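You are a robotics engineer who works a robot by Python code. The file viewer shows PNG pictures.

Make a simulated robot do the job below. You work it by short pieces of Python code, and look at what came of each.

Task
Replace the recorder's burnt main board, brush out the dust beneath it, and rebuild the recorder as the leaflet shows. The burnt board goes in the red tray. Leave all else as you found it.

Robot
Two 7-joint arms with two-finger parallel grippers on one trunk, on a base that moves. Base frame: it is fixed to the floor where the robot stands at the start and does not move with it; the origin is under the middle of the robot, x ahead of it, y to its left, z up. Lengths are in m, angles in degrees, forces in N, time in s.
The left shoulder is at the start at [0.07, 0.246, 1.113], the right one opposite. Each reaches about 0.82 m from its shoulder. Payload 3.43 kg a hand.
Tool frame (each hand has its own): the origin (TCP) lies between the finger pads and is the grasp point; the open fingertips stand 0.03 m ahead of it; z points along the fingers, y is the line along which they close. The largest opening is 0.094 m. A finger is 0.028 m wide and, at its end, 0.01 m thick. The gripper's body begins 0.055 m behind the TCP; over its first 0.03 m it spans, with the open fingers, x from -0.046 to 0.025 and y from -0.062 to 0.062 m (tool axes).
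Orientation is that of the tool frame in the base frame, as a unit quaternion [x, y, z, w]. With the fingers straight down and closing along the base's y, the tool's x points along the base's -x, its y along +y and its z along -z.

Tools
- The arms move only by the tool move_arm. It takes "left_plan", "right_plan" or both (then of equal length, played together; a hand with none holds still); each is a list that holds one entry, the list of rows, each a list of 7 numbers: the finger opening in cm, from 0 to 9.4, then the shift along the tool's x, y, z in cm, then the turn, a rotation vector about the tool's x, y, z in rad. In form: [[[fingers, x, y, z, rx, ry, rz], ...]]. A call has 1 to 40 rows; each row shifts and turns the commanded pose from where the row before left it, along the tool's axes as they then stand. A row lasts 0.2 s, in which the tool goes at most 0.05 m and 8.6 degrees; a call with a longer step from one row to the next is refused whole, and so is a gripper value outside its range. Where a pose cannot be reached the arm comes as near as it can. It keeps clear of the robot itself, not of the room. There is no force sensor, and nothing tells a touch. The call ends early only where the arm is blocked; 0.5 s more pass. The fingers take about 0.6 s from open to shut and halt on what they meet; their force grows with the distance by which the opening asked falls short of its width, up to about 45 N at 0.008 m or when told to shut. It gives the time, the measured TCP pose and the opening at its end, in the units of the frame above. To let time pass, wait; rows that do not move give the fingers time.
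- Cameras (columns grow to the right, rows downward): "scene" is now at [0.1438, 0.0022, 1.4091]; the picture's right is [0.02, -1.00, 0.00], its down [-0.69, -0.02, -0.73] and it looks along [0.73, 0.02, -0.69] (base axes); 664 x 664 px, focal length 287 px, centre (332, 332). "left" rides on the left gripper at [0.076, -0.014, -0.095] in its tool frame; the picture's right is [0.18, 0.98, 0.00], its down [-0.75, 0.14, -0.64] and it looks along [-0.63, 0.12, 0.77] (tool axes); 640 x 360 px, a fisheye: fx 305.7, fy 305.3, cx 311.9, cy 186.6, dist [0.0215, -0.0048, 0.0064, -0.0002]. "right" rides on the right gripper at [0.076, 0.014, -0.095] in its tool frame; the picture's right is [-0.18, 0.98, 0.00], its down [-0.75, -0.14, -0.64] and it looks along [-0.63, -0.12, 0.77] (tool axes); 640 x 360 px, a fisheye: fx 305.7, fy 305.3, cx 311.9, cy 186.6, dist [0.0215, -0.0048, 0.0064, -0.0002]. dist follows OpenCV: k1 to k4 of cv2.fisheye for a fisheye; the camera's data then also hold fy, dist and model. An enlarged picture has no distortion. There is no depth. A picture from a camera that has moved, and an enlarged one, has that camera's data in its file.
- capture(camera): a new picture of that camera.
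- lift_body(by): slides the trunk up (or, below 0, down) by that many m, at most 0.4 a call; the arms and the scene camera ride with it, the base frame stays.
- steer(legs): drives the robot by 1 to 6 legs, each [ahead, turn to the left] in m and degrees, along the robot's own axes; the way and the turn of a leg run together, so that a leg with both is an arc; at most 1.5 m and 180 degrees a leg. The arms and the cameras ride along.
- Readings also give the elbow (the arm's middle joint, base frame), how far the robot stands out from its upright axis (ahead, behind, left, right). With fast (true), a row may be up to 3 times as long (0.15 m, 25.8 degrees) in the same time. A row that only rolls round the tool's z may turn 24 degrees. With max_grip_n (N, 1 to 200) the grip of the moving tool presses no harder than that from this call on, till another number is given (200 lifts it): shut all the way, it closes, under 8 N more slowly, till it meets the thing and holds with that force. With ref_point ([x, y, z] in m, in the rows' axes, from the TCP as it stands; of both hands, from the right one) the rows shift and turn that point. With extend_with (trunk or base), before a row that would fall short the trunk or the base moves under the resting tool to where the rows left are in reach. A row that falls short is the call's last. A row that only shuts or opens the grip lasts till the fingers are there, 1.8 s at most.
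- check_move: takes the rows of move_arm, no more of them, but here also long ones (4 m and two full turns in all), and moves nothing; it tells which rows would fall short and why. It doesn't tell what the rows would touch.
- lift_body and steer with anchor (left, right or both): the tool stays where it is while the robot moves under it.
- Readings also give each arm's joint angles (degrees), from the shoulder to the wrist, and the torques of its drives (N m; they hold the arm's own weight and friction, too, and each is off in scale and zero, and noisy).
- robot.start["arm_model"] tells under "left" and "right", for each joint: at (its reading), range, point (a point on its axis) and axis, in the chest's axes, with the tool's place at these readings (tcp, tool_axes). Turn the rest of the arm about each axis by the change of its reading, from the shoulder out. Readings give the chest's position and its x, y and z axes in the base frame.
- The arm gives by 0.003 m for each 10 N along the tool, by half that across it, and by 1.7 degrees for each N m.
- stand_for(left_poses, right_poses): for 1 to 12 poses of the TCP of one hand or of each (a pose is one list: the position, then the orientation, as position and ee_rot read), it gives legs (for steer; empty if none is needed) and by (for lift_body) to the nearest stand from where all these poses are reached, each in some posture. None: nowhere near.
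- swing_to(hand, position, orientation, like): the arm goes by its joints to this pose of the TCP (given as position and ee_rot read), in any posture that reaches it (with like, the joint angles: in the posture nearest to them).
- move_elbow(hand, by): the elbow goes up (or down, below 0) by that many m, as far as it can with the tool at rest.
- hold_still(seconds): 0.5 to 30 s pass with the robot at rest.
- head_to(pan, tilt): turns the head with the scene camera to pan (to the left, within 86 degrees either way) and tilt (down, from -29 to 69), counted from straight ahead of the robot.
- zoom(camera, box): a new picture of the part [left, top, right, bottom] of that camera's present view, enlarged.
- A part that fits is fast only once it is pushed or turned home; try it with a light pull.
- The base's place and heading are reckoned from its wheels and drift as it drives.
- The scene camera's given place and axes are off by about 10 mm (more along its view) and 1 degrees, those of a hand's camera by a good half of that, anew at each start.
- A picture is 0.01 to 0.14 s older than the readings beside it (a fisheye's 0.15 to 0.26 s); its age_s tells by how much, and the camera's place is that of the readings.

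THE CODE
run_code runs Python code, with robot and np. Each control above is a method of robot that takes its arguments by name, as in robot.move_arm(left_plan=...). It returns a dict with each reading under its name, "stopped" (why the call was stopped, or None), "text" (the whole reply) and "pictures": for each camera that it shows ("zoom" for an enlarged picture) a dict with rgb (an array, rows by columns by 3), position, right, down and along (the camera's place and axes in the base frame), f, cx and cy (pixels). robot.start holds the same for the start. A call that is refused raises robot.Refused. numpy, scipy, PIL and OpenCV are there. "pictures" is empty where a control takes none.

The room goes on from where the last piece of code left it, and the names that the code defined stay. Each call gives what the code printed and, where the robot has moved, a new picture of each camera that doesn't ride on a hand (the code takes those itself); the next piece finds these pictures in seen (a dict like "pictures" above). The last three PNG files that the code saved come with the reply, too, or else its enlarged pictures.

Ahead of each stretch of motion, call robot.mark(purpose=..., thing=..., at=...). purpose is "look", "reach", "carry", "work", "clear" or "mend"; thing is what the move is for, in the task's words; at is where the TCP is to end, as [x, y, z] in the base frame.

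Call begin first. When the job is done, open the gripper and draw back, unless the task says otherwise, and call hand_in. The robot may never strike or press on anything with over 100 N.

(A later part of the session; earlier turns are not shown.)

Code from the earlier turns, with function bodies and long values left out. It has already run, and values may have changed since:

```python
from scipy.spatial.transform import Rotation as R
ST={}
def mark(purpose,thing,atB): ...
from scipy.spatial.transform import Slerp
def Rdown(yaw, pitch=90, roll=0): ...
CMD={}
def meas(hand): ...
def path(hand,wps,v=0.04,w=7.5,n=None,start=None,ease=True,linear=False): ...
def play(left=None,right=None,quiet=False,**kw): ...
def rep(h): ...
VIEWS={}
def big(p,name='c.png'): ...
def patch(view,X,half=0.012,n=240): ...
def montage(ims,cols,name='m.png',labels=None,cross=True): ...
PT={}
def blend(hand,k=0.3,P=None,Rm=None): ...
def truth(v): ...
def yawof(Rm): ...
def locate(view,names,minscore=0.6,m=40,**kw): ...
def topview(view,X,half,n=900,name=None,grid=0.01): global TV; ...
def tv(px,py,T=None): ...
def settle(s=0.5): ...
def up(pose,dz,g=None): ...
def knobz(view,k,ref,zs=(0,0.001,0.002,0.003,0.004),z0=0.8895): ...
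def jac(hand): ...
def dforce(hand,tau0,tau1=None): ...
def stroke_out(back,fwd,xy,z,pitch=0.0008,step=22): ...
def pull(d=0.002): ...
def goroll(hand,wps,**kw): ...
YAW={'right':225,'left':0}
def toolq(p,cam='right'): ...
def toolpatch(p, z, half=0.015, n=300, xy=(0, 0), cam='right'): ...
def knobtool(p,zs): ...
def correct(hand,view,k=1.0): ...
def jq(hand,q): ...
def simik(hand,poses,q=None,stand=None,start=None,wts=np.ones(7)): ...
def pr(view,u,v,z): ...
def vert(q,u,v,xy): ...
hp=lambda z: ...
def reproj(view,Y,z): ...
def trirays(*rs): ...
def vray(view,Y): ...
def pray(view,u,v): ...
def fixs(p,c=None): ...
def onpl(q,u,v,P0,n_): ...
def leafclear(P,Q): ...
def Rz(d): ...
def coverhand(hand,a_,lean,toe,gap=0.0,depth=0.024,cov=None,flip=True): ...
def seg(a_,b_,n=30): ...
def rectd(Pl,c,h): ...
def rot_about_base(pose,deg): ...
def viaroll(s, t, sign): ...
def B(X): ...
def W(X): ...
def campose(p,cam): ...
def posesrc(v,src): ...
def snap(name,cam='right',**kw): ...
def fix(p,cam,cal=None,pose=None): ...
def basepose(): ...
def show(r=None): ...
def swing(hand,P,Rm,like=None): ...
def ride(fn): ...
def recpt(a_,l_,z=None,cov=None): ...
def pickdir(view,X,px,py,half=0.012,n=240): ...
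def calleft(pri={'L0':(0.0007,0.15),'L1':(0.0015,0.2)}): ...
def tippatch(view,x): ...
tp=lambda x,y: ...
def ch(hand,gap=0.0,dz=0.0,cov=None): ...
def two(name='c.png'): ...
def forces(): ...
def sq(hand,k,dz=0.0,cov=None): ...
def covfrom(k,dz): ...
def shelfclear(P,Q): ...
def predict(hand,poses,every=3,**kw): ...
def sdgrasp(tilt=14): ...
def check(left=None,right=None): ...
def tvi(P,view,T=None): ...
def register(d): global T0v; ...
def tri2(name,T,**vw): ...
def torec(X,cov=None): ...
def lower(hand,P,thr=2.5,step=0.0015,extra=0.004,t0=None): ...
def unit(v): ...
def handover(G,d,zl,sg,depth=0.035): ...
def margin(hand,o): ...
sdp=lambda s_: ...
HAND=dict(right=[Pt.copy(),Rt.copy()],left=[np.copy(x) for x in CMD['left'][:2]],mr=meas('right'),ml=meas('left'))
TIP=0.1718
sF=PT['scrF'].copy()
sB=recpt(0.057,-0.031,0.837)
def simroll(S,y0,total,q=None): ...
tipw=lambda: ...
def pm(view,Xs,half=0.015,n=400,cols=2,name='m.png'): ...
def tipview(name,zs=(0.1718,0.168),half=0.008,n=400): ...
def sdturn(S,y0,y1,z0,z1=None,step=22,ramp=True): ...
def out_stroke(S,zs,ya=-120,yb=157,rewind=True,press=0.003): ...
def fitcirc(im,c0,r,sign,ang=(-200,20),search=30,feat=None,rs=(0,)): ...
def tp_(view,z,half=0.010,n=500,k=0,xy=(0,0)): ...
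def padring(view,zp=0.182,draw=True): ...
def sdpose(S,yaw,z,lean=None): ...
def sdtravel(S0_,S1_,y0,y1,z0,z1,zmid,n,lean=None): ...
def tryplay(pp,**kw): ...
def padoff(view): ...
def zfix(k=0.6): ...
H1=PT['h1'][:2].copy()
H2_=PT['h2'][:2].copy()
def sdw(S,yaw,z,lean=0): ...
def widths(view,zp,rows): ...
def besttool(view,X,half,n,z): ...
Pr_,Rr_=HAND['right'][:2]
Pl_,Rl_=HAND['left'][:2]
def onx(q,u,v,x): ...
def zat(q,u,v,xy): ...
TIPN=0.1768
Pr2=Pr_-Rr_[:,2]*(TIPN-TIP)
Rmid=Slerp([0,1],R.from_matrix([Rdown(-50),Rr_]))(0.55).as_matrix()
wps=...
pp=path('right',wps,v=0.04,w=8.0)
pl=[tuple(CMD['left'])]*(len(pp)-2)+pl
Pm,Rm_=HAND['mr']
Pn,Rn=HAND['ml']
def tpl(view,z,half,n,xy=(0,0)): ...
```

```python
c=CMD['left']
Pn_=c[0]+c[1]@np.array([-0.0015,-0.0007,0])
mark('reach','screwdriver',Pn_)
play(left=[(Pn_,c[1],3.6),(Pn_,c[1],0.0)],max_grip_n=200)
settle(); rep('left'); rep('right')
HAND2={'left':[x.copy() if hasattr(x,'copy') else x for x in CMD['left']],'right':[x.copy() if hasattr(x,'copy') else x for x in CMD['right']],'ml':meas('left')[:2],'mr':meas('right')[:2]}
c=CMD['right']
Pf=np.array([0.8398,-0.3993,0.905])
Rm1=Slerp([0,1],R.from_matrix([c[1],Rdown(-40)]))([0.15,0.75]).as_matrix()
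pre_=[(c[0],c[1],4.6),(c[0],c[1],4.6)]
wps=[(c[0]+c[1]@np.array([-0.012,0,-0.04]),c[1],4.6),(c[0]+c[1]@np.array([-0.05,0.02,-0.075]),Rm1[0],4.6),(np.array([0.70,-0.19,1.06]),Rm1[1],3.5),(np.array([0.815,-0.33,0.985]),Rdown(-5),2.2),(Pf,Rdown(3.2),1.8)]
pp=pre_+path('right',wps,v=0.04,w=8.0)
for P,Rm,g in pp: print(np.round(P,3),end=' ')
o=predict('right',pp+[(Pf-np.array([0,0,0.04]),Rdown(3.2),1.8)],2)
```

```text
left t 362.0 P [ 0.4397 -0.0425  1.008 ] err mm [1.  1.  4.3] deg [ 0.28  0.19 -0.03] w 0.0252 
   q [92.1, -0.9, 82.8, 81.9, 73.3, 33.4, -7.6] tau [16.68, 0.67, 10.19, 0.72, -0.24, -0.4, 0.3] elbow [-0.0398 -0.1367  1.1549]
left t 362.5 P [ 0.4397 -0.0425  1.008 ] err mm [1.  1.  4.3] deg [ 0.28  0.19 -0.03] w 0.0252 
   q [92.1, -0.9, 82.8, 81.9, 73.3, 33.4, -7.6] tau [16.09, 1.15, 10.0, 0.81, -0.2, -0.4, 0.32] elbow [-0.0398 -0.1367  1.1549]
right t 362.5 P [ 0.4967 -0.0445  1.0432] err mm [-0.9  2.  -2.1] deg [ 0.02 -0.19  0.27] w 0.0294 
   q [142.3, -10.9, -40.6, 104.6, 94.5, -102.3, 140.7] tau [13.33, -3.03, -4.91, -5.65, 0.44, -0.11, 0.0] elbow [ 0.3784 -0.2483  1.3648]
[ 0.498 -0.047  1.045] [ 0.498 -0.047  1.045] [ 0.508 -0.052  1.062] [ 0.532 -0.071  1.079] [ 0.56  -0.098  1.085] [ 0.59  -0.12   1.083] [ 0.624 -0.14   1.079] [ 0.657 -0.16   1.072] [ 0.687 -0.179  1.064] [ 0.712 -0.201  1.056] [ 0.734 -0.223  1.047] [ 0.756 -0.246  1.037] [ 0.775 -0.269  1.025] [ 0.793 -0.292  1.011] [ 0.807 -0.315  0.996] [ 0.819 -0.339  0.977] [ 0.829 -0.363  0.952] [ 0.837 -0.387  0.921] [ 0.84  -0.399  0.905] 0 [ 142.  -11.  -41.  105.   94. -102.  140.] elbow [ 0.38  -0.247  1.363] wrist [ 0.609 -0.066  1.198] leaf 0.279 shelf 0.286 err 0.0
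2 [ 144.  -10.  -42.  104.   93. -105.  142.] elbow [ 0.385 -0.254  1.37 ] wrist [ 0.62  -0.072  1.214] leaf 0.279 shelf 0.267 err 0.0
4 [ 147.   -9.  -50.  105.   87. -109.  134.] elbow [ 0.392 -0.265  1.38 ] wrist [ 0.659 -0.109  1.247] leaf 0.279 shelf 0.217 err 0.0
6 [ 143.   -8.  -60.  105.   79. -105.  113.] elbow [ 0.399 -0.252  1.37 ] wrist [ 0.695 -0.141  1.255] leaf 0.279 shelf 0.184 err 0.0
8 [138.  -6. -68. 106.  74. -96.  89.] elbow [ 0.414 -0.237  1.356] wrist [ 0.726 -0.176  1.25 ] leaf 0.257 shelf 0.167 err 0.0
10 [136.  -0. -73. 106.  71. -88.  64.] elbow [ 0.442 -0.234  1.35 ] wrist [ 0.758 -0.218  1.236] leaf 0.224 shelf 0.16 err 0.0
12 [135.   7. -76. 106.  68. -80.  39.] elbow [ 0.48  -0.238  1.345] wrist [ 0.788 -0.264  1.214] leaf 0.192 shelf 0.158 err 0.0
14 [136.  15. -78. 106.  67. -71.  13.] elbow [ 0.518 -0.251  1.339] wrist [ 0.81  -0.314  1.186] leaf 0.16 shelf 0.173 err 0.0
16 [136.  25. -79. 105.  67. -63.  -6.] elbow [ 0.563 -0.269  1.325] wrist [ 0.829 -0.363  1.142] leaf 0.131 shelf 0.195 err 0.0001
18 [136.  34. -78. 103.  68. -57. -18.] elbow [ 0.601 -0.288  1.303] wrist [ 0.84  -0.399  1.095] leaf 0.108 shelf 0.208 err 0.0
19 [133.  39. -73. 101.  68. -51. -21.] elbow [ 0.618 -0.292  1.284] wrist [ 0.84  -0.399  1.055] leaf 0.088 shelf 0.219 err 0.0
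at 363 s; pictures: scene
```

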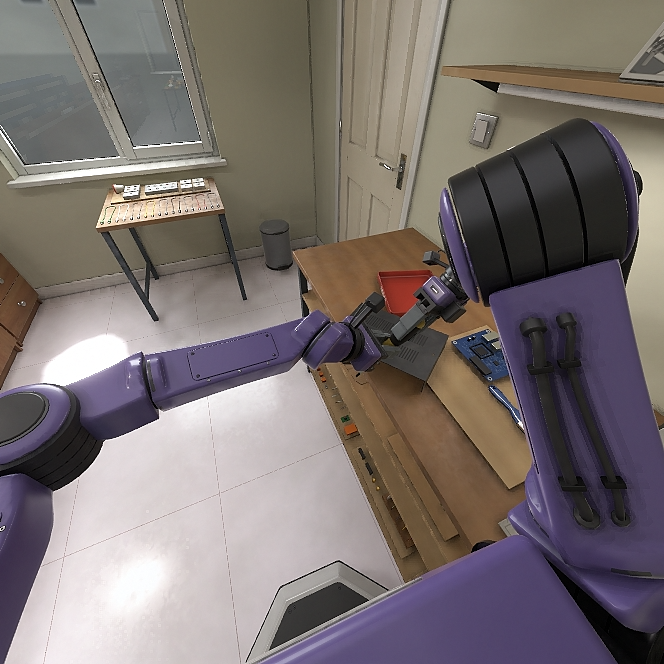

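```python
wps=[(c[0]+c[1]@np.array([-0.008,0,-0.05]),c[1],4.6),(c[0]+c[1]@np.array([-0.045,0,-0.088]),Rm1[0],4.6),(np.array([0.70,-0.19,1.07]),Rm1[1],3.5),(np.array([0.815,-0.33,0.985]),Rdown(-5),2.2),(Pf,Rdown(3.2),1.8)]
pp=pre_+path('right',wps,v=0.04,w=8.0)
mark('clear','screwdriver',wps[1][0])
play(right=pp[:6],quiet=True) if False else None
mark('reach','front-left board screw',Pf)
play(right=pp); YAW['right']=3.2
settle()
snap('m0','right',at=[sF,PT['ob_fr'],PT['ob_bl'],sB],h=35)
big(VIEWS['m0']['full'],'c.png')
pm('m0',[np.array([sF[0],sF[1],0.834]),np.array([sF[0],sF[1],0.841]),PT['ob_fr'],np.array([0.9677,-0.5265,0.834])],0.012,480)
rep('left')
```

```text
right t 367.3 P [ 0.8378 -0.3994  0.9049] err mm [-2.  -0.1 -0.1] deg [ 0.09  0.13 -0.03] w 0.0178 
   q [138.5, 34.7, -77.6, 103.1, 64.0, -54.7, -17.1] tau [4.24, -11.66, -4.51, -3.83, 0.1, 0.1, 0.01] elbow [ 0.5999 -0.2949  1.3113]
left t 367.8 P [ 0.4396 -0.043   1.0061] err mm [0.9 0.5 2.4] deg [ 0.25  0.21 -0.19] w 0.0252 
   q [92.0, -0.9, 82.8, 82.0, 73.2, 33.4, -7.5] tau [17.13, 0.73, 11.07, 0.91, -0.23, -0.72, 0.27] elbow [-0.0398 -0.1367  1.1549]
at 368 s; pictures: scene, c.png, m.png
```

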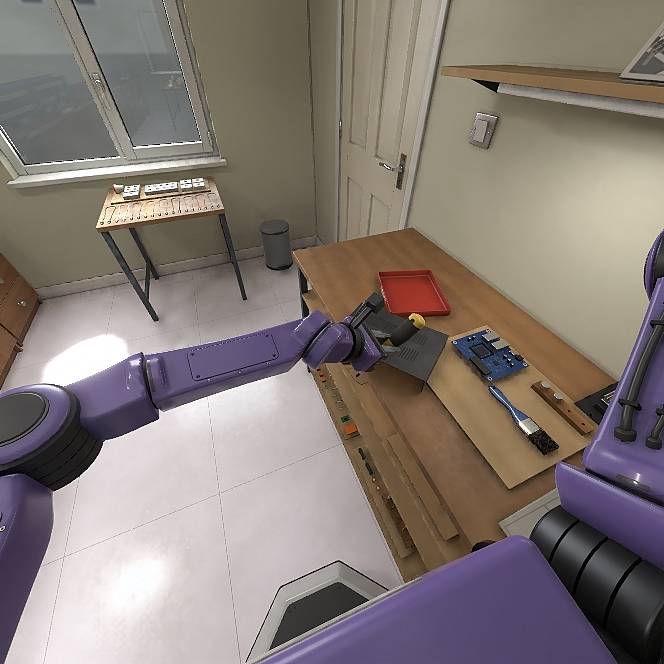

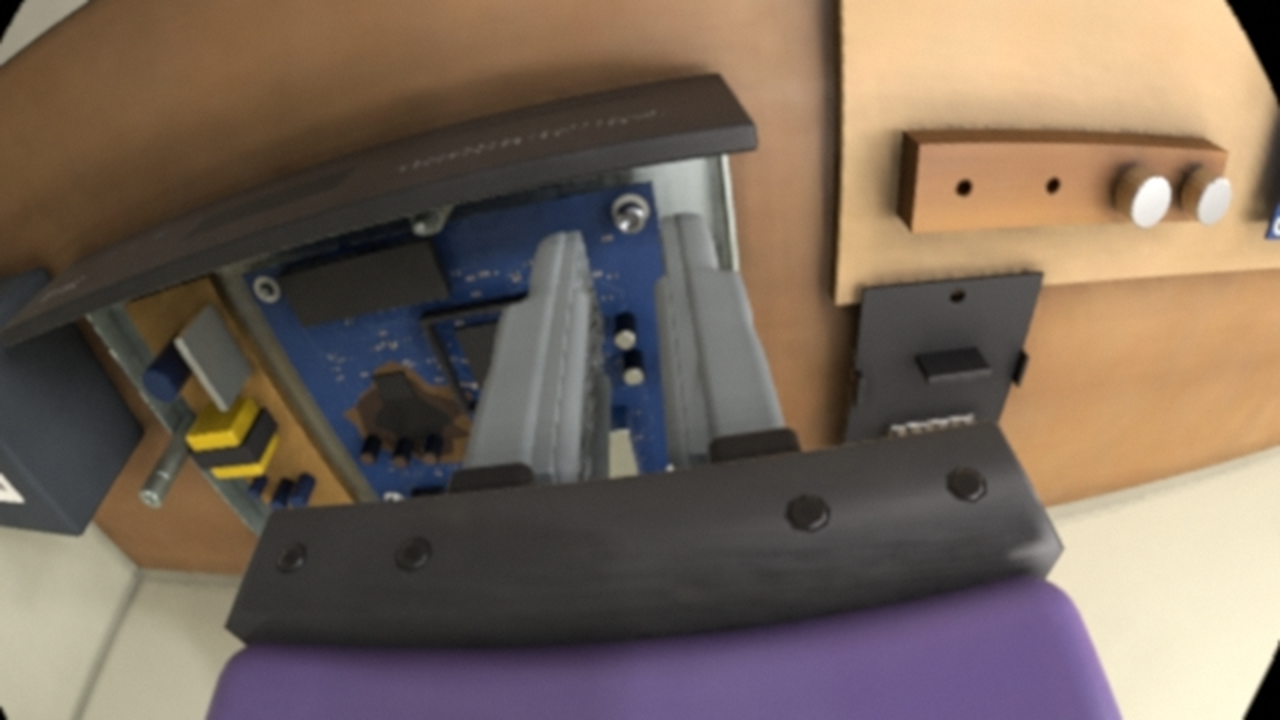

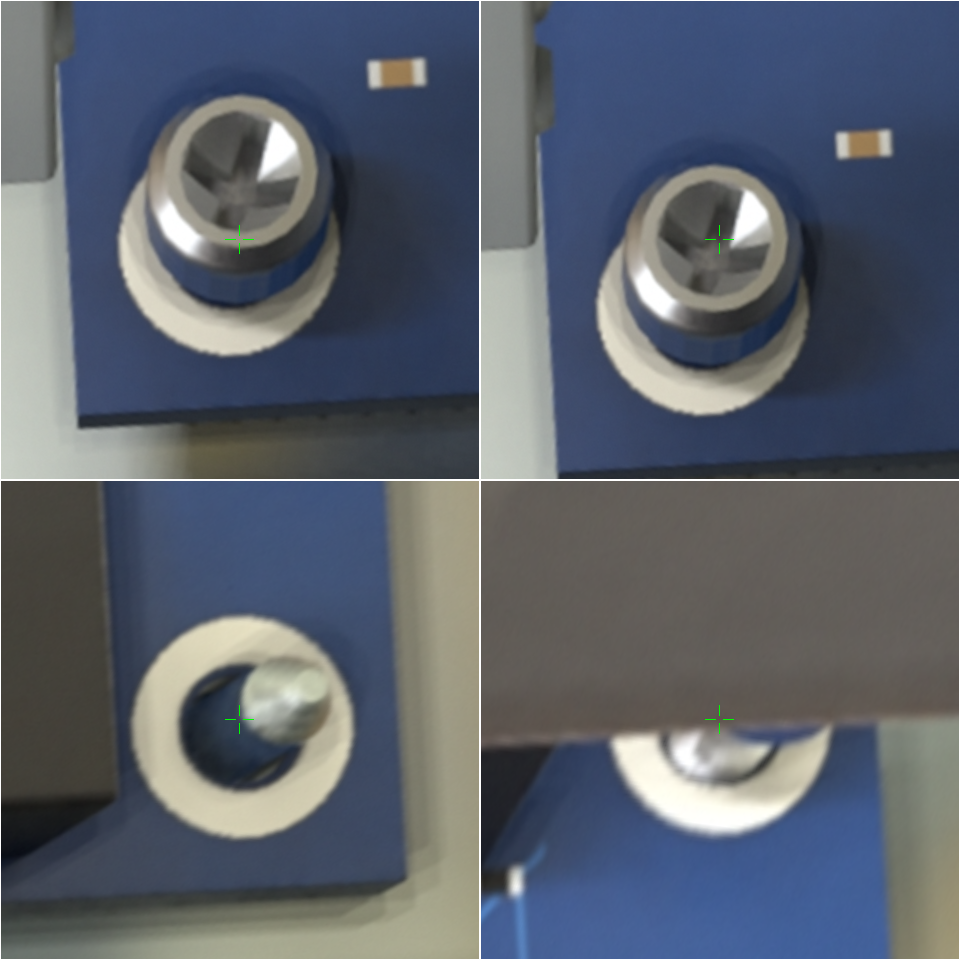

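```python
def incmd(view,X,hand='right'):
    Pv,Rv=VIEWS[view]['full']['_pose']; Pc,Rc=VIEWS[view]['cmd']
    return Pc+Rc@(Rv.T@(np.array(X)-Pv))
Xs_=incmd('m0',[0.8401,-0.3992,0.841]); print(Xs_, VIEWS['m0']['full']['_pose'][0])
Pg=np.array([Xs_[0],Xs_[1],0.8662+Xs_[2]-0.841])
pp=path('right',[(Pg+np.array([0,0,0.015]),Rdown(3.2),1.8),(Pg,Rdown(3.2),1.6)],v=0.015)
play(right=pp+[(Pg,Rdown(3.2),0.0)],max_grip_n=20)
settle(); t0_=list(ST['right_joint torques'])
def headview(name,zs=(0.025,),half=0.015,n=500):
    X=CMD['right'][0]+CMD['right'][1][:,2]*0.028
    snap(name,'right',at=[X],h=45)
    return [tp_(name,z,half,n) for z in zs]
ims=headview('m1')
mark('carry','front-left board screw',[H1[0],H1[1],0.873])
play(right=path('right',[(Pg+np.array([0,0,0.005]),None,None)],n=2))
settle(); print(dforce('right',t0_))
ims+=headview('m2'); montage(ims,2)
```

```text
[ 0.8427 -0.3995  0.8405] [ 0.8373 -0.3989  0.9055]
right t 369.7 P [ 0.8422 -0.3994  0.8656] err mm [-0.5  0.  -0.1] deg [-0.13  0.09 -0.03] w 0.008 
   q [136.7, 40.2, -73.3, 100.5, 63.9, -49.7, -19.3] tau [4.58, -11.2, -4.56, -3.68, 0.12, 0.09, -0.02] elbow [ 0.6218 -0.3024  1.289 ]
right t 371.2 P [ 0.841  -0.3983  0.8706] err mm [-1.7  1.2 -0.1] deg [-0.13  0.09 -0.03] w 0.008 
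   q [135.5, 39.3, -73.8, 101.0, 66.1, -51.2, -20.0] tau [4.27, -10.92, -4.52, -3.91, 0.03, 0.05, -0.02] elbow [ 0.6165 -0.2994  1.2901]
[-0.0046  0.5278  0.3322]
at 372 s; pictures: scene, m.png
```

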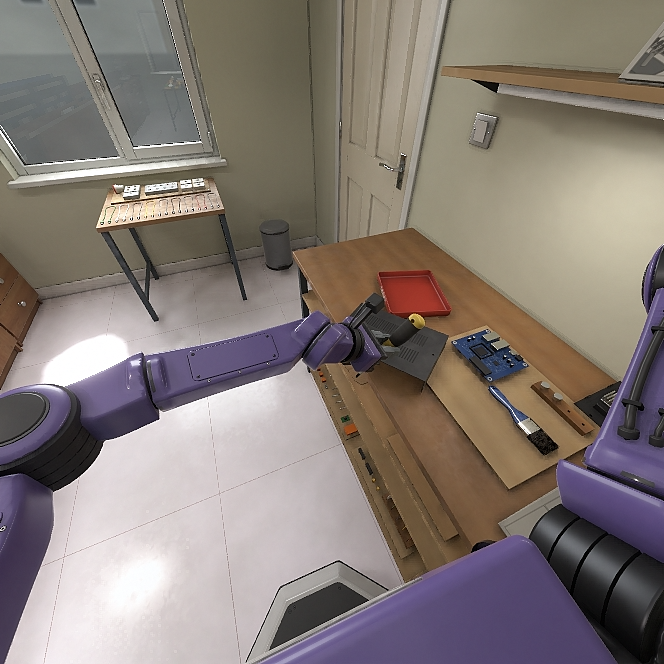

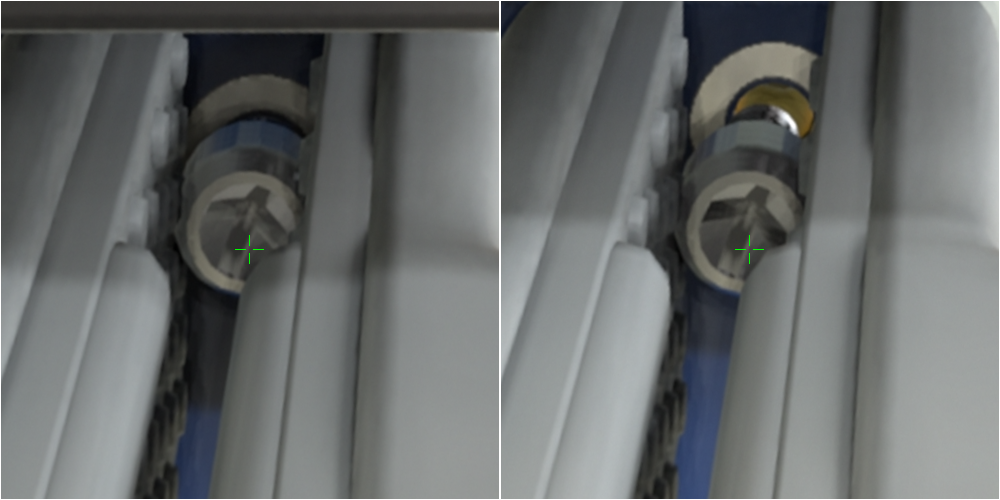

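```python
SO=np.array([0.0010,-0.00015,0.025])
def holdpose(S,yaw,z,off,g=0.0):
    Rm=Rdown(yaw); P=np.array([S[0],S[1],0.0])-Rm@off; P[2]=z
    return (P,Rm,g)
c=CMD['right']
wps=[(c[0]+np.array([0,0,0.02]),c[1],0.0),(np.array([0.842,-0.36,0.902]),Rdown(3.2),0.0),(np.array([0.839,-0.305,0.897]),Rdown(3.2),0.0),holdpose(H1+np.array([0.0015,0]),3.2,0.884,SO)]
play(right=path('right',wps,v=0.025))
settle()
X=CMD['right'][0]+CMD['right'][1][:,2]*0.035
snap('m3','right',at=[X,PT['h2'],PT['bh']],h=45)
montage([tp_('m3',z,0.015,500) for z in (0.025,CMD['right'][0][2]-0.842)]+[patch('m3',PT['h2'],0.015,500)[0],patch('m3',PT['h1'],0.015,500)[0]],2)
```

```text
right t 373.6 P [ 0.8376 -0.2944  0.8841] err mm [-1.3 -0.5  0.1] deg [-0.13  0.09  0.08] w 0.008 
   q [129.4, 30.1, -64.2, 96.5, 64.2, -55.0, -2.1] tau [8.23, -10.06, -4.99, -3.89, 0.08, 0.03, -0.03] elbow [ 0.582  -0.255   1.2877]
at 374 s; pictures: scene, m.png
```

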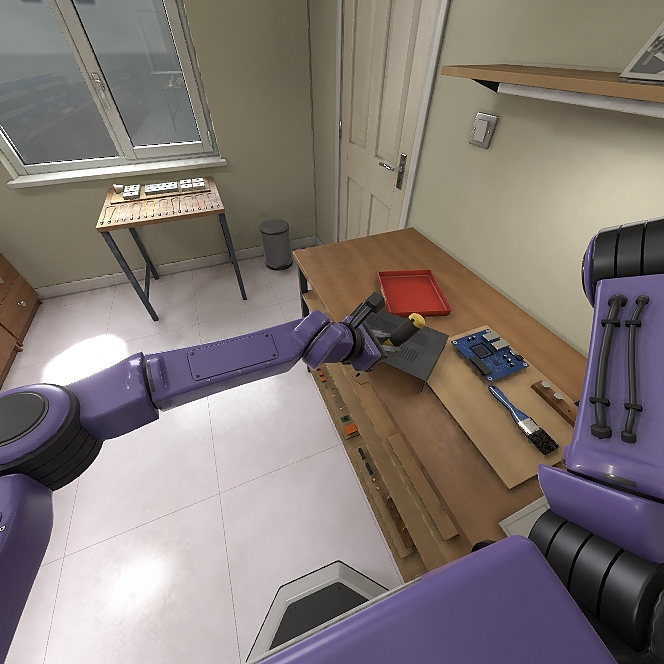

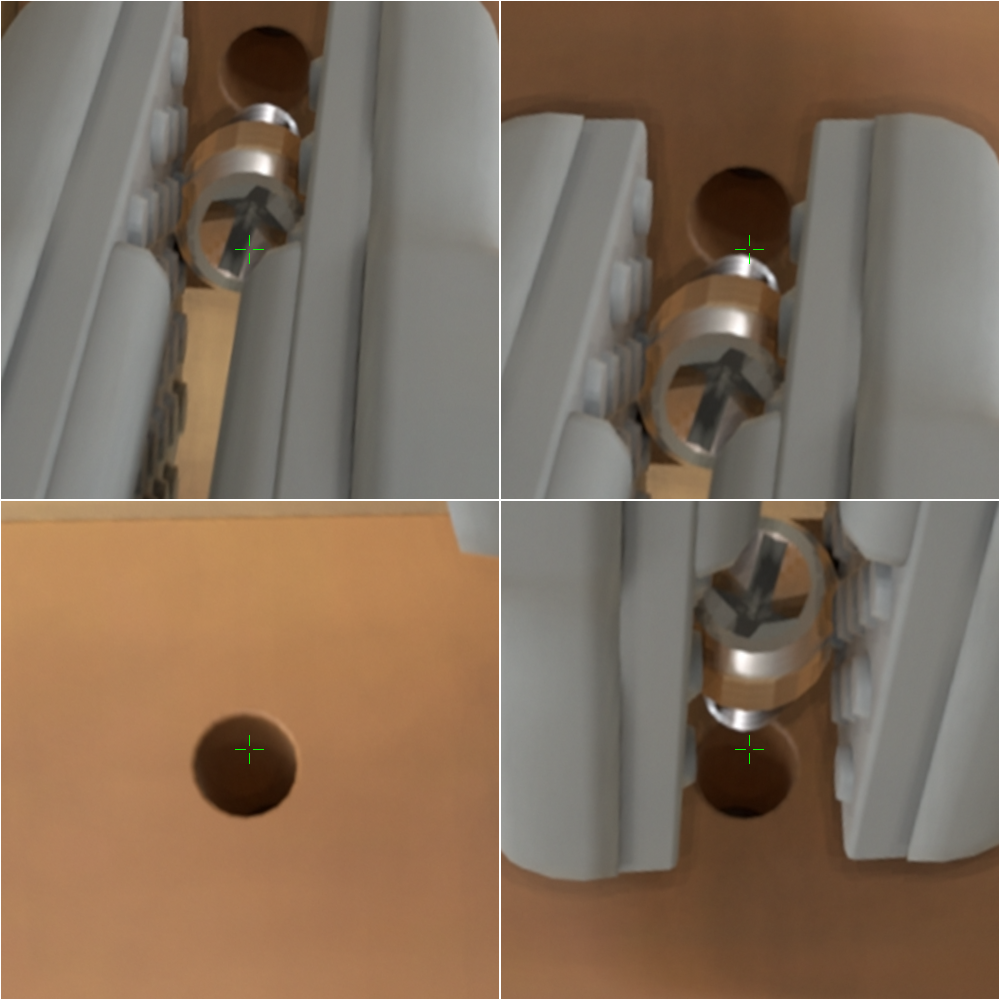

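```python
c=CMD['right']
Pt_=c[0]+c[1]@np.array([0.00086,-0.0004,0]); 
P1_=Pt_.copy(); P1_[2]=0.880; P2_=Pt_.copy(); P2_[2]=0.8728
t0_=list(ST['right_joint torques'])
play(right=[(P1_,c[1],0.0),((P1_+P2_)/2,c[1],0.0),(P2_,c[1],0.0)])
settle(); print(dforce('right',t0_))
ims=headview('m4',zs=(0.025,0.031))
montage(ims,2)
SCRH1=dict(P=P2_.copy(),yaw=3.2)
```

```text
right t 375.0 P [ 0.8371 -0.2938  0.873 ] err mm [-0.9  0.5  0.2] deg [-0.13  0.09  0.08] w 0.008 
   q [128.6, 31.1, -62.9, 96.3, 64.3, -53.5, -2.9] tau [7.45, -9.29, -4.62, -3.9, 0.07, 0.14, -0.06] elbow [ 0.5868 -0.2558  1.2797]
[-0.8801  0.2045  0.8311]
at 375 s; pictures: scene, m.png
```

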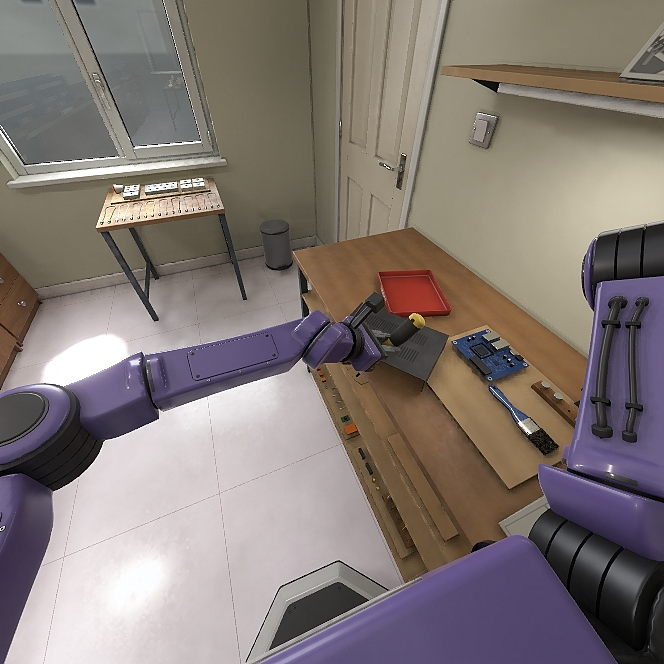

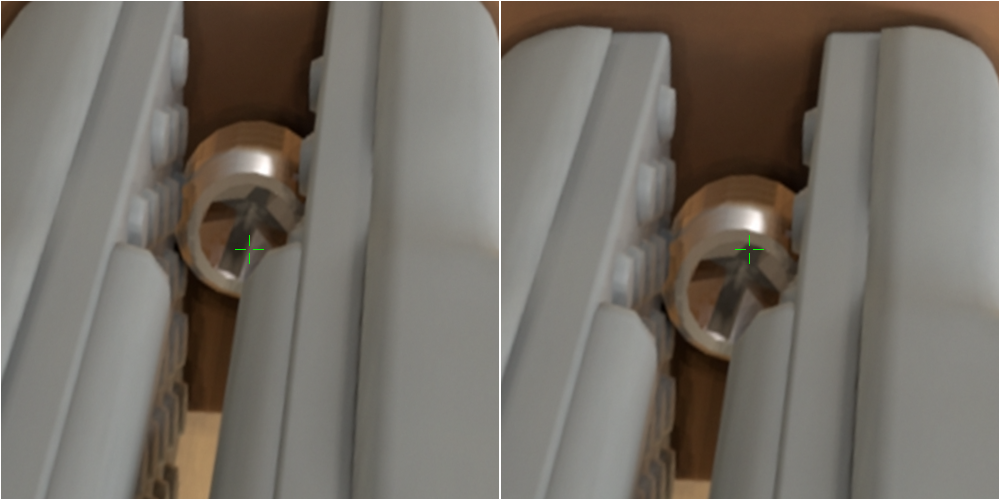

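```python
c=CMD['right']
mark('clear','front-left board screw',c[0]+np.array([0,0,0.04]))
play(right=[(c[0],c[1],1.5),(c[0]+np.array([0,0,0.001]),c[1],1.5)],quiet=True)
SO2=np.array([-0.007,0,0.025])
Ph=holdpose([0.9677,-0.5265],93.2,0.898,SO2,1.6)
wps=[(c[0]+np.array([0.002,-0.003,0.035]),Rdown(8),1.6),(np.array([0.895,-0.40,0.932]),Rdown(50),1.6),(Ph[0]+np.array([-0.006,0.008,0.024]),Rdown(90),1.6),Ph]
pp=path('right',wps,v=0.035,w=8)
o=predict('right',pp+[up(Ph,-0.032)],3)
mark('reach','rear-right board screw',Ph[0])
play(right=pp); YAW['right']=93.2
settle()
Xr=np.array([0.9677,-0.5265,0.841])
snap('n0','right',at=[Xr,PT['ob_fr'],PT['ob_bl']],h=40)
big(VIEWS['n0']['full'],'c.png')
pm('n0',[Xr*np.array([1,1,0])+np.array([0,0,0.834]),Xr,PT['ob_fr'],PT['ob_bl']],0.012,480)
```

```text
0 [131.  29. -65.  97.  63. -56.  -4.] elbow [ 0.579 -0.258  1.295] wrist [ 0.839 -0.295  1.085] leaf 0.126 shelf 0.224 err 0.0
3 [138.  32. -72.  95.  58. -59. -27.] elbow [ 0.592 -0.287  1.312] wrist [ 0.86  -0.335  1.116] leaf 0.136 shelf 0.195 err 0.0
6 [146.  42. -81.  88.  53. -61. -54.] elbow [ 0.627 -0.335  1.307] wrist [ 0.898 -0.406  1.122] leaf 0.15 shelf 0.172 err 0.0
9 [156.  54. -92.  74.  50. -67. -80.] elbow [ 0.663 -0.392  1.28 ] wrist [ 0.941 -0.489  1.118] leaf 0.158 shelf 0.17 err 0.0
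12 [ 163.   66. -100.   60.   50.  -70.  -97.] elbow [ 0.686 -0.429  1.237] wrist [ 0.968 -0.534  1.088] leaf 0.135 shelf 0.194 err 0.0
13 [162.  70. -98.  59.  49. -67. -98.] elbow [ 0.691 -0.433  1.218] wrist [ 0.968 -0.534  1.056] leaf 0.118 shelf 0.21 err 0.0
right t 379.5 P [ 0.9656 -0.5343  0.8985] err mm [-2.5 -0.8  0.5] deg [-0.19  0.13 -0.08] w 0.0154 
   q [150.3, 66.3, -96.5, 60.8, 61.5, -73.0, -100.4] tau [-1.2, -17.81, -4.11, -5.16, -0.04, 0.07, -0.03] elbow [ 0.687  -0.4115  1.2277]
at 380 s; pictures: scene, c.png, m.png
```

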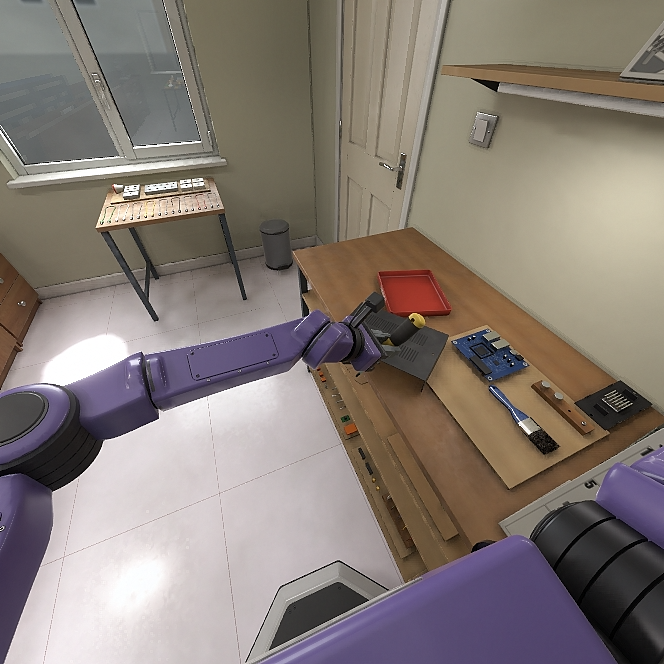

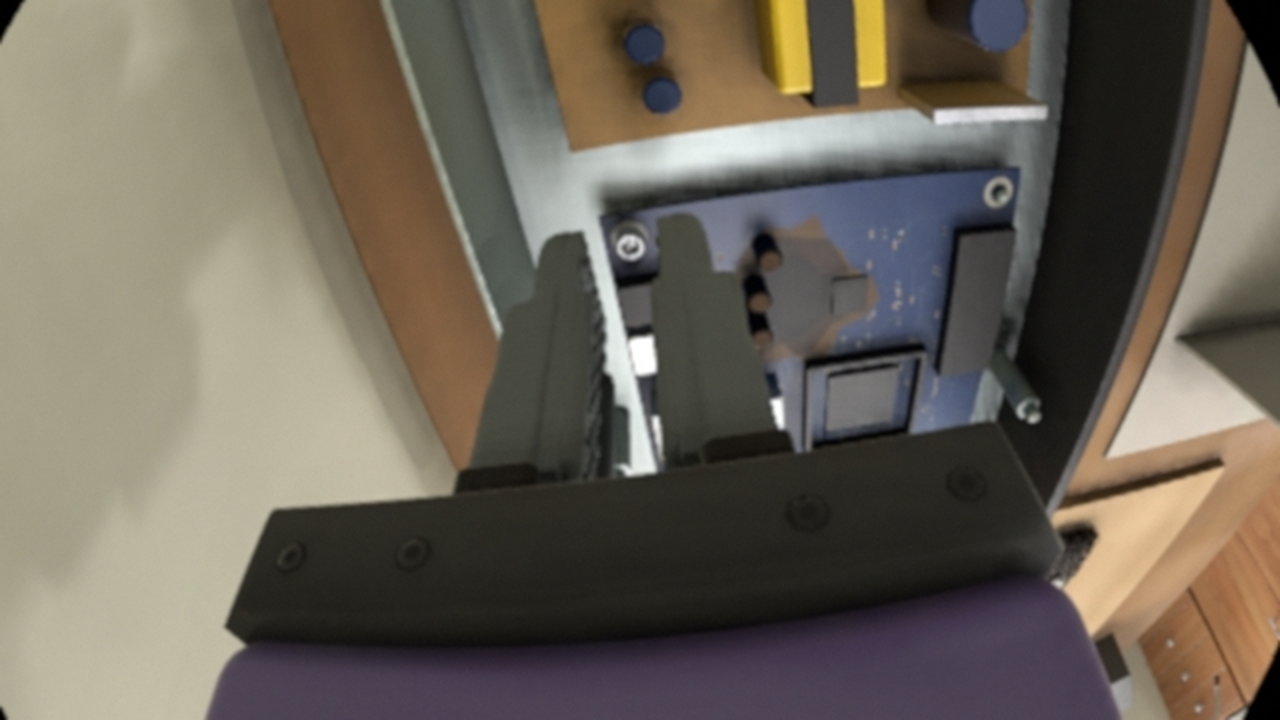

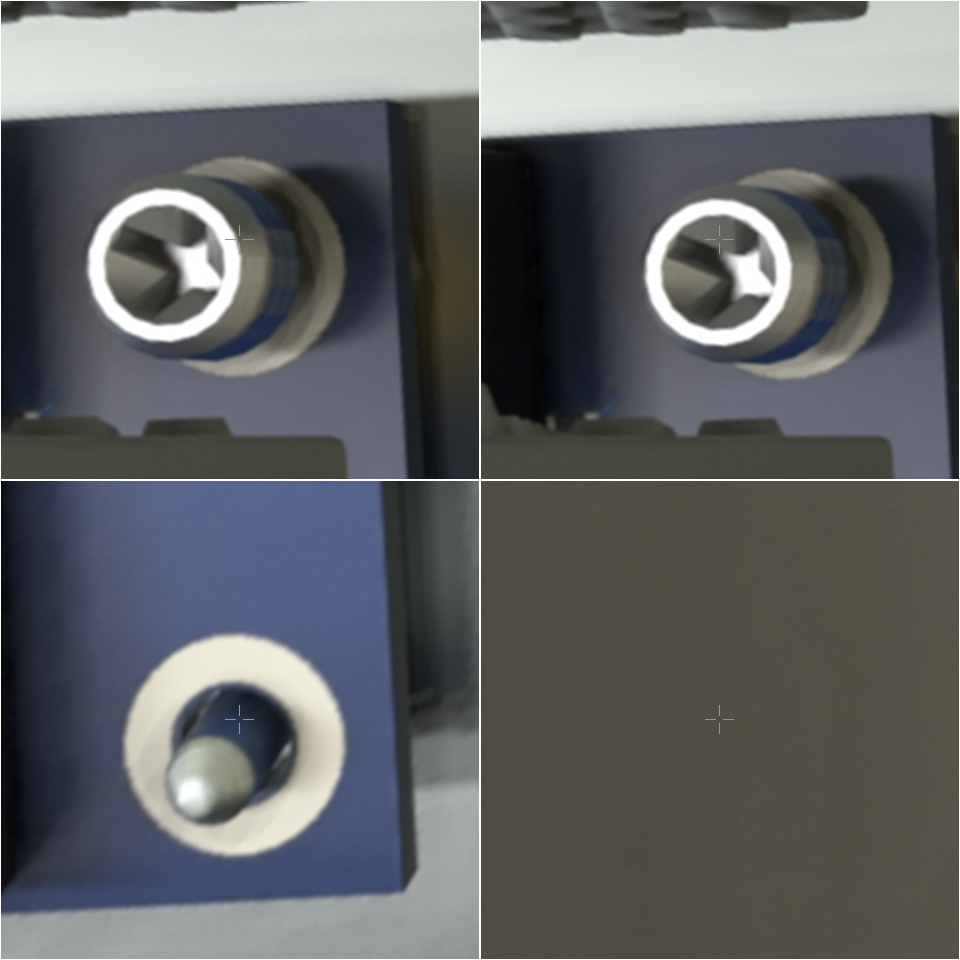

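```python
Xs_=incmd('n0',[0.9661,-0.5264,0.841]); print(Xs_)
Pg=holdpose(Xs_[:2],93.2,0.8662+Xs_[2]-0.841,SO2,1.6)
pp=path('right',[up(Pg,0.015),Pg],v=0.015)
play(right=pp+[(Pg[0],Pg[1],0.0)],max_grip_n=20)
settle(); t0_=list(ST['right_joint torques'])
def headview(name,zs=(0.025,),half=0.015,n=500,xy=(0,0)):
    X=CMD['right'][0]+CMD['right'][1]@np.array([xy[0],xy[1],0.028])
    snap(name,'right',at=[X],h=45)
    return [tp_(name,z,half,n,0,xy) for z in zs]
ims=headview('n1',xy=(-0.005,0))
mark('carry','rear-right board screw',[H2_[0],H2_[1]-0.007,0.873])
play(right=path('right',[(Pg[0]+np.array([0,0,0.004]),None,None)],n=2))
settle(); print(dforce('right',t0_))
ims+=headview('n2',xy=(-0.005,0)); montage(ims,2)
```

```text
[ 0.9685 -0.5256  0.8404]
right t 382.0 P [ 0.9674 -0.5325  0.8655] err mm [-1.5  0.1 -0.1] deg [-0.09  0.07  0.08] w 0.0079 
   q [149.1, 70.0, -92.8, 58.7, 59.1, -69.4, -100.4] tau [-1.08, -17.76, -3.67, -5.06, 0.06, -0.06, 0.01] elbow [ 0.6907 -0.4148  1.2101]
right t 383.3 P [ 0.9684 -0.5316  0.8711] err mm [-0.5  1.   1.5] deg [-0.09  0.07  0.08] w 0.008 
   q [149.2, 69.6, -93.3, 58.7, 59.4, -70.0, -100.2] tau [-0.38, -17.6, -4.2, -5.31, 0.08, -0.03, 0.04] elbow [ 0.6928 -0.4176  1.209 ]
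[ 1.2067 -0.9118 -0.7431]
at 384 s; pictures: scene, m.png
```

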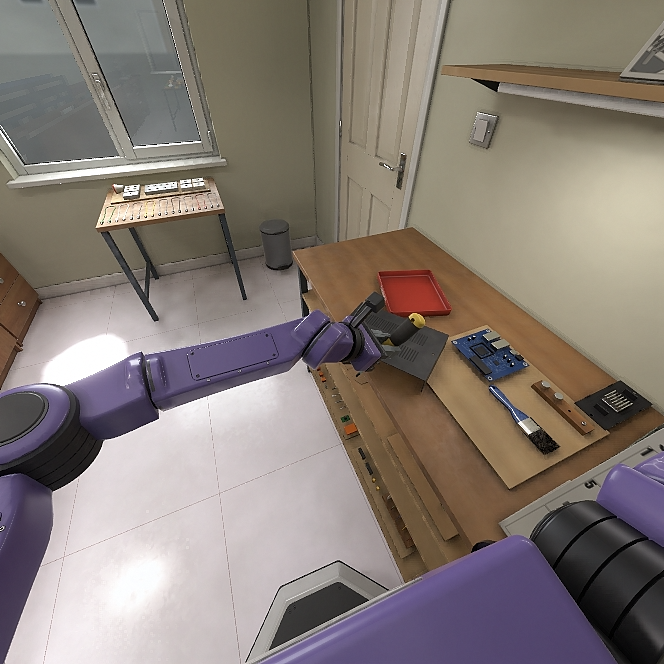

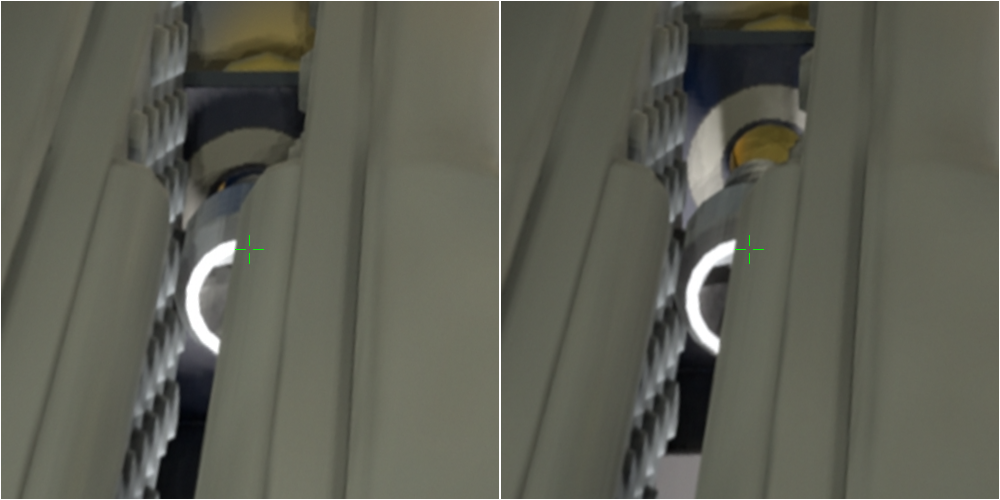

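```python
SO2=np.array([-0.0081,-0.0002,0.025])
c=CMD['right']
Ph=holdpose(H2_+np.array([0.0015,0]),93.2,0.884,SO2)
wps=[(c[0]+np.array([-0.002,0,0.03]),c[1],0.0),(np.array([0.93,-0.47,0.922]),c[1],0.0),(np.array([0.86,-0.33,0.922]),c[1],0.0),(Ph[0]+np.array([0.002,-0.004,0.015]),c[1],0.0),Ph]
pp=path('right',wps,v=0.035)
play(right=pp)
settle()
X=CMD['right'][0]+CMD['right'][1]@np.array([-0.006,0,0.035])
snap('n3','right',at=[X,PT['h1']],h=45)
montage([tp_('n3',z,0.015,500,0,(-0.005,0)) for z in (0.025,CMD['right'][0][2]-0.842)]+[patch('n3',PT['h1']+np.array([0,0,0.004]),0.015,500)[0],patch('n3',PT['h2'],0.015,500)[0]],2)
```

```text
right t 386.5 P [ 0.8369 -0.2676  0.8841] err mm [-0.6 -0.4  0.1] deg [-0.12  0.22  0.08] w 0.008 
   q [130.8, 29.7, -60.6, 94.6, 58.2, -53.4, -85.4] tau [8.77, -9.27, -4.48, -4.19, 0.08, 0.11, -0.04] elbow [ 0.5793 -0.2593  1.2911]
at 387 s; pictures: scene, m.png
```

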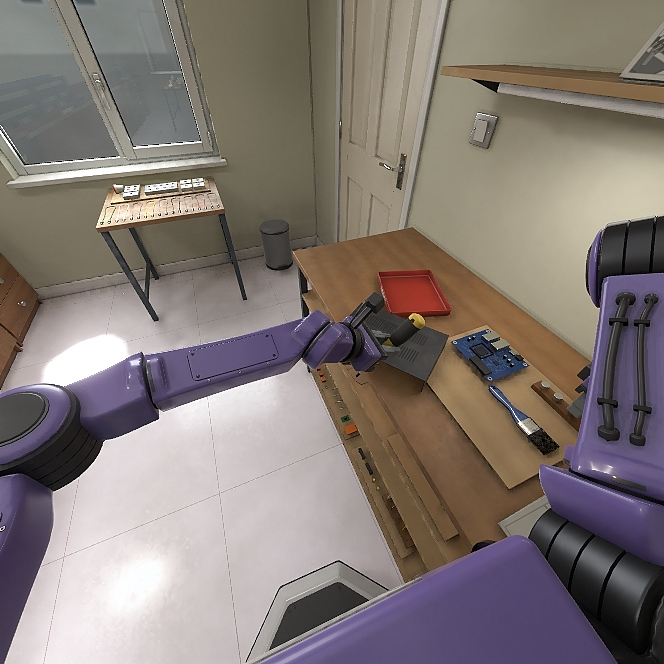

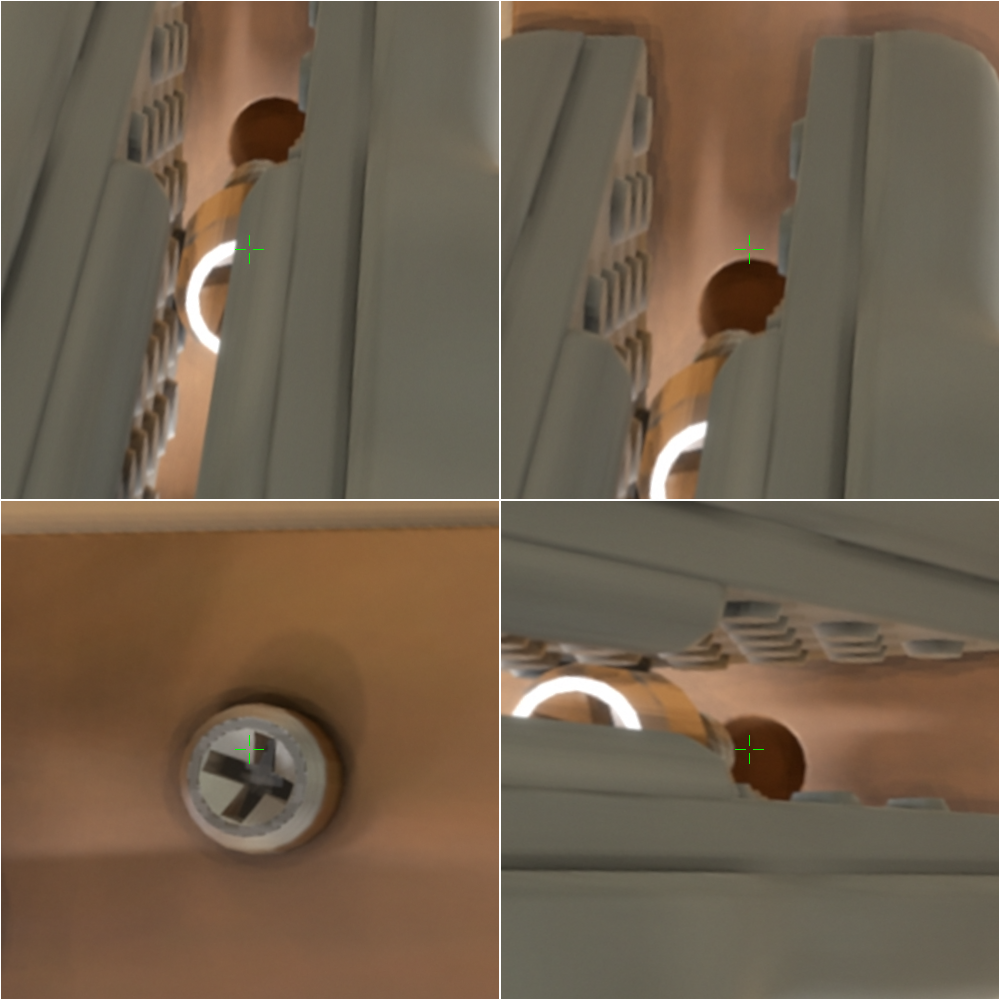

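```python
c=CMD['right']
Pt_=c[0]+c[1]@np.array([-0.00055,0.00026,0]); 
P1_=Pt_.copy(); P1_[2]=0.880; P2_=Pt_.copy(); P2_[2]=0.8728
t0_=list(ST['right_joint torques'])
play(right=[(P1_,c[1],0.0),((P1_+P2_)/2,c[1],0.0),(P2_,c[1],0.0)])
settle(); F_=dforce('right',t0_); print(F_)
ims=headview('n4',zs=(0.025,),xy=(-0.005,0))
SCRH2=dict(P=P2_.copy(),yaw=93.2)
if F_[2]>-3:
    c=CMD['right']
    mark('clear','rear-right board screw',c[0]+np.array([0,0,0.04]))
    play(right=[(c[0],c[1],1.5),(c[0]+np.array([0,0,0.001]),c[1],1.5)],quiet=True)
    FRC=recpt(-0.0177,0.0495,0.841); print(FRC)
    Ph=(np.array([FRC[0]+0.0015,FRC[1],0.900]),Rdown(3.2),5.4)
    wps=[(c[0]+np.array([0.002,-0.003,0.035]),Rdown(86),1.8),(np.array([0.862,-0.35,0.932]),Rdown(45),4.0),(Ph[0]+np.array([-0.004,0.010,0.022]),Rdown(7),5.4),Ph]
    pp=path('right',wps,v=0.035,w=8)
    mark('reach','burnt board',Ph[0])
    play(right=pp); YAW['right']=3.2
    settle()
    snap('o0','right',at=[FRC,PT['ob_fr'],PT['ob_fl'],PT['h1'],PT['h2'],PT['postL']],h=45)
    big(VIEWS['o0']['full'],'c.png')
    ims+=[patch('o0',X,h_,500)[0] for X,h_ in [(FRC,0.03),(PT['ob_fr'],0.0125),(PT['ob_fl'],0.0125),(PT['h1']+np.array([0,0,0.004]),0.0125),(PT['h2']+np.array([0,0,0.004]),0.0125)]]
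montage(ims,3)
```

```text
right t 388.3 P [ 0.8353 -0.2674  0.8739] err mm [-1.9 -0.8  1.1] deg [-0.03  0.16  0.08] w 0.0078 
   q [129.9, 31.0, -59.3, 94.1, 58.1, -51.8, -86.2] tau [7.98, -8.18, -3.82, -3.39, -0.06, 0.09, -0.05] elbow [ 0.585  -0.2573  1.2877]
[-0.9254 -1.2102 -3.1934]
at 389 s; pictures: scene, m.png
```

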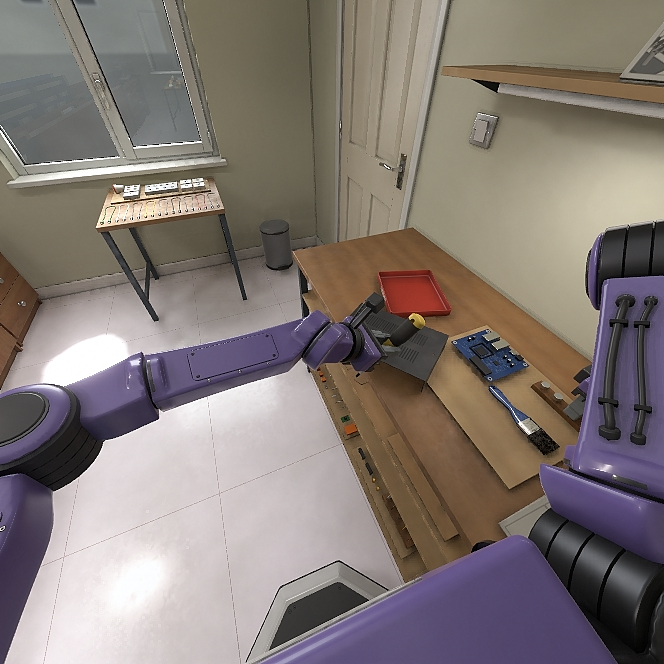

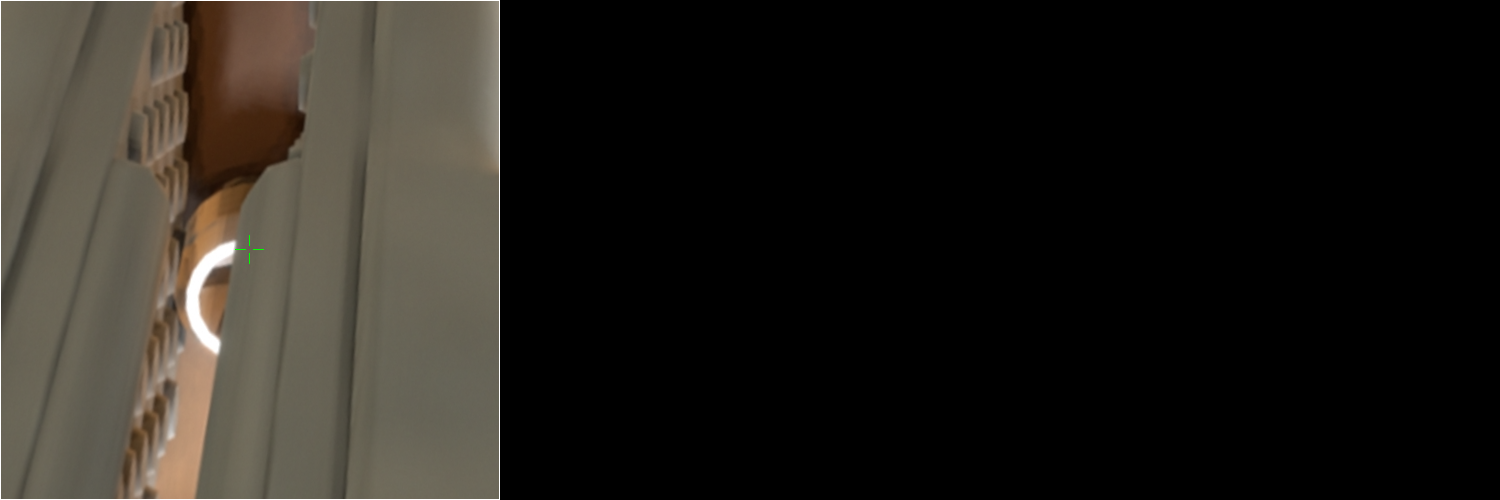

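```python
c=CMD['right']
mark('clear','rear-right board screw',c[0]+np.array([0,0,0.04]))
play(right=[(c[0]+np.array([0,0,0.001]),c[1],1.5),(c[0]+np.array([0,0,0.002]),c[1],1.5)],quiet=True)
FRC=recpt(-0.0177,0.0495,0.841); print(FRC)
Ph=(np.array([FRC[0]+0.0015,FRC[1],0.900]),Rdown(3.2),5.4)
wps=[(c[0]+np.array([0.002,-0.003,0.035]),Rdown(86),1.8),(np.array([0.862,-0.35,0.932]),Rdown(45),4.0),(Ph[0]+np.array([-0.004,0.010,0.022]),Rdown(7),5.4),Ph]
pp=path('right',wps,v=0.035,w=8)
mark('reach','burnt board',Ph[0])
play(right=pp); YAW['right']=3.2
settle()
snap('o0','right',at=[FRC,PT['ob_fr'],PT['ob_fl'],PT['h1'],PT['h2'],PT['postL']],h=45)
big(VIEWS['o0']['full'],'c.png')
ims=[patch('o0',X,h_,500)[0] for X,h_ in [(FRC,0.03),(PT['ob_fr'],0.0125),(PT['ob_fl'],0.0125),(PT['h1']+np.array([0,0,0.004]),0.0125),(PT['h2']+np.array([0,0,0.004]),0.0125),(PT['postL'],0.0125)]]
montage(ims,3)
```

```text
[ 0.8884 -0.4504  0.841 ]
right t 393.3 P [ 0.8875 -0.4494  0.9004] err mm [-2.4  1.1  0.4] deg [-0.09 -0.13  0.31] w 0.054 
   q [132.6, 45.3, -82.7, 90.5, 72.5, -64.4, -19.6] tau [3.28, -12.04, -5.57, -4.0, 0.07, 0.1, -0.04] elbow [ 0.6374 -0.3133  1.2686]
at 394 s; pictures: scene, c.png, m.png
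```

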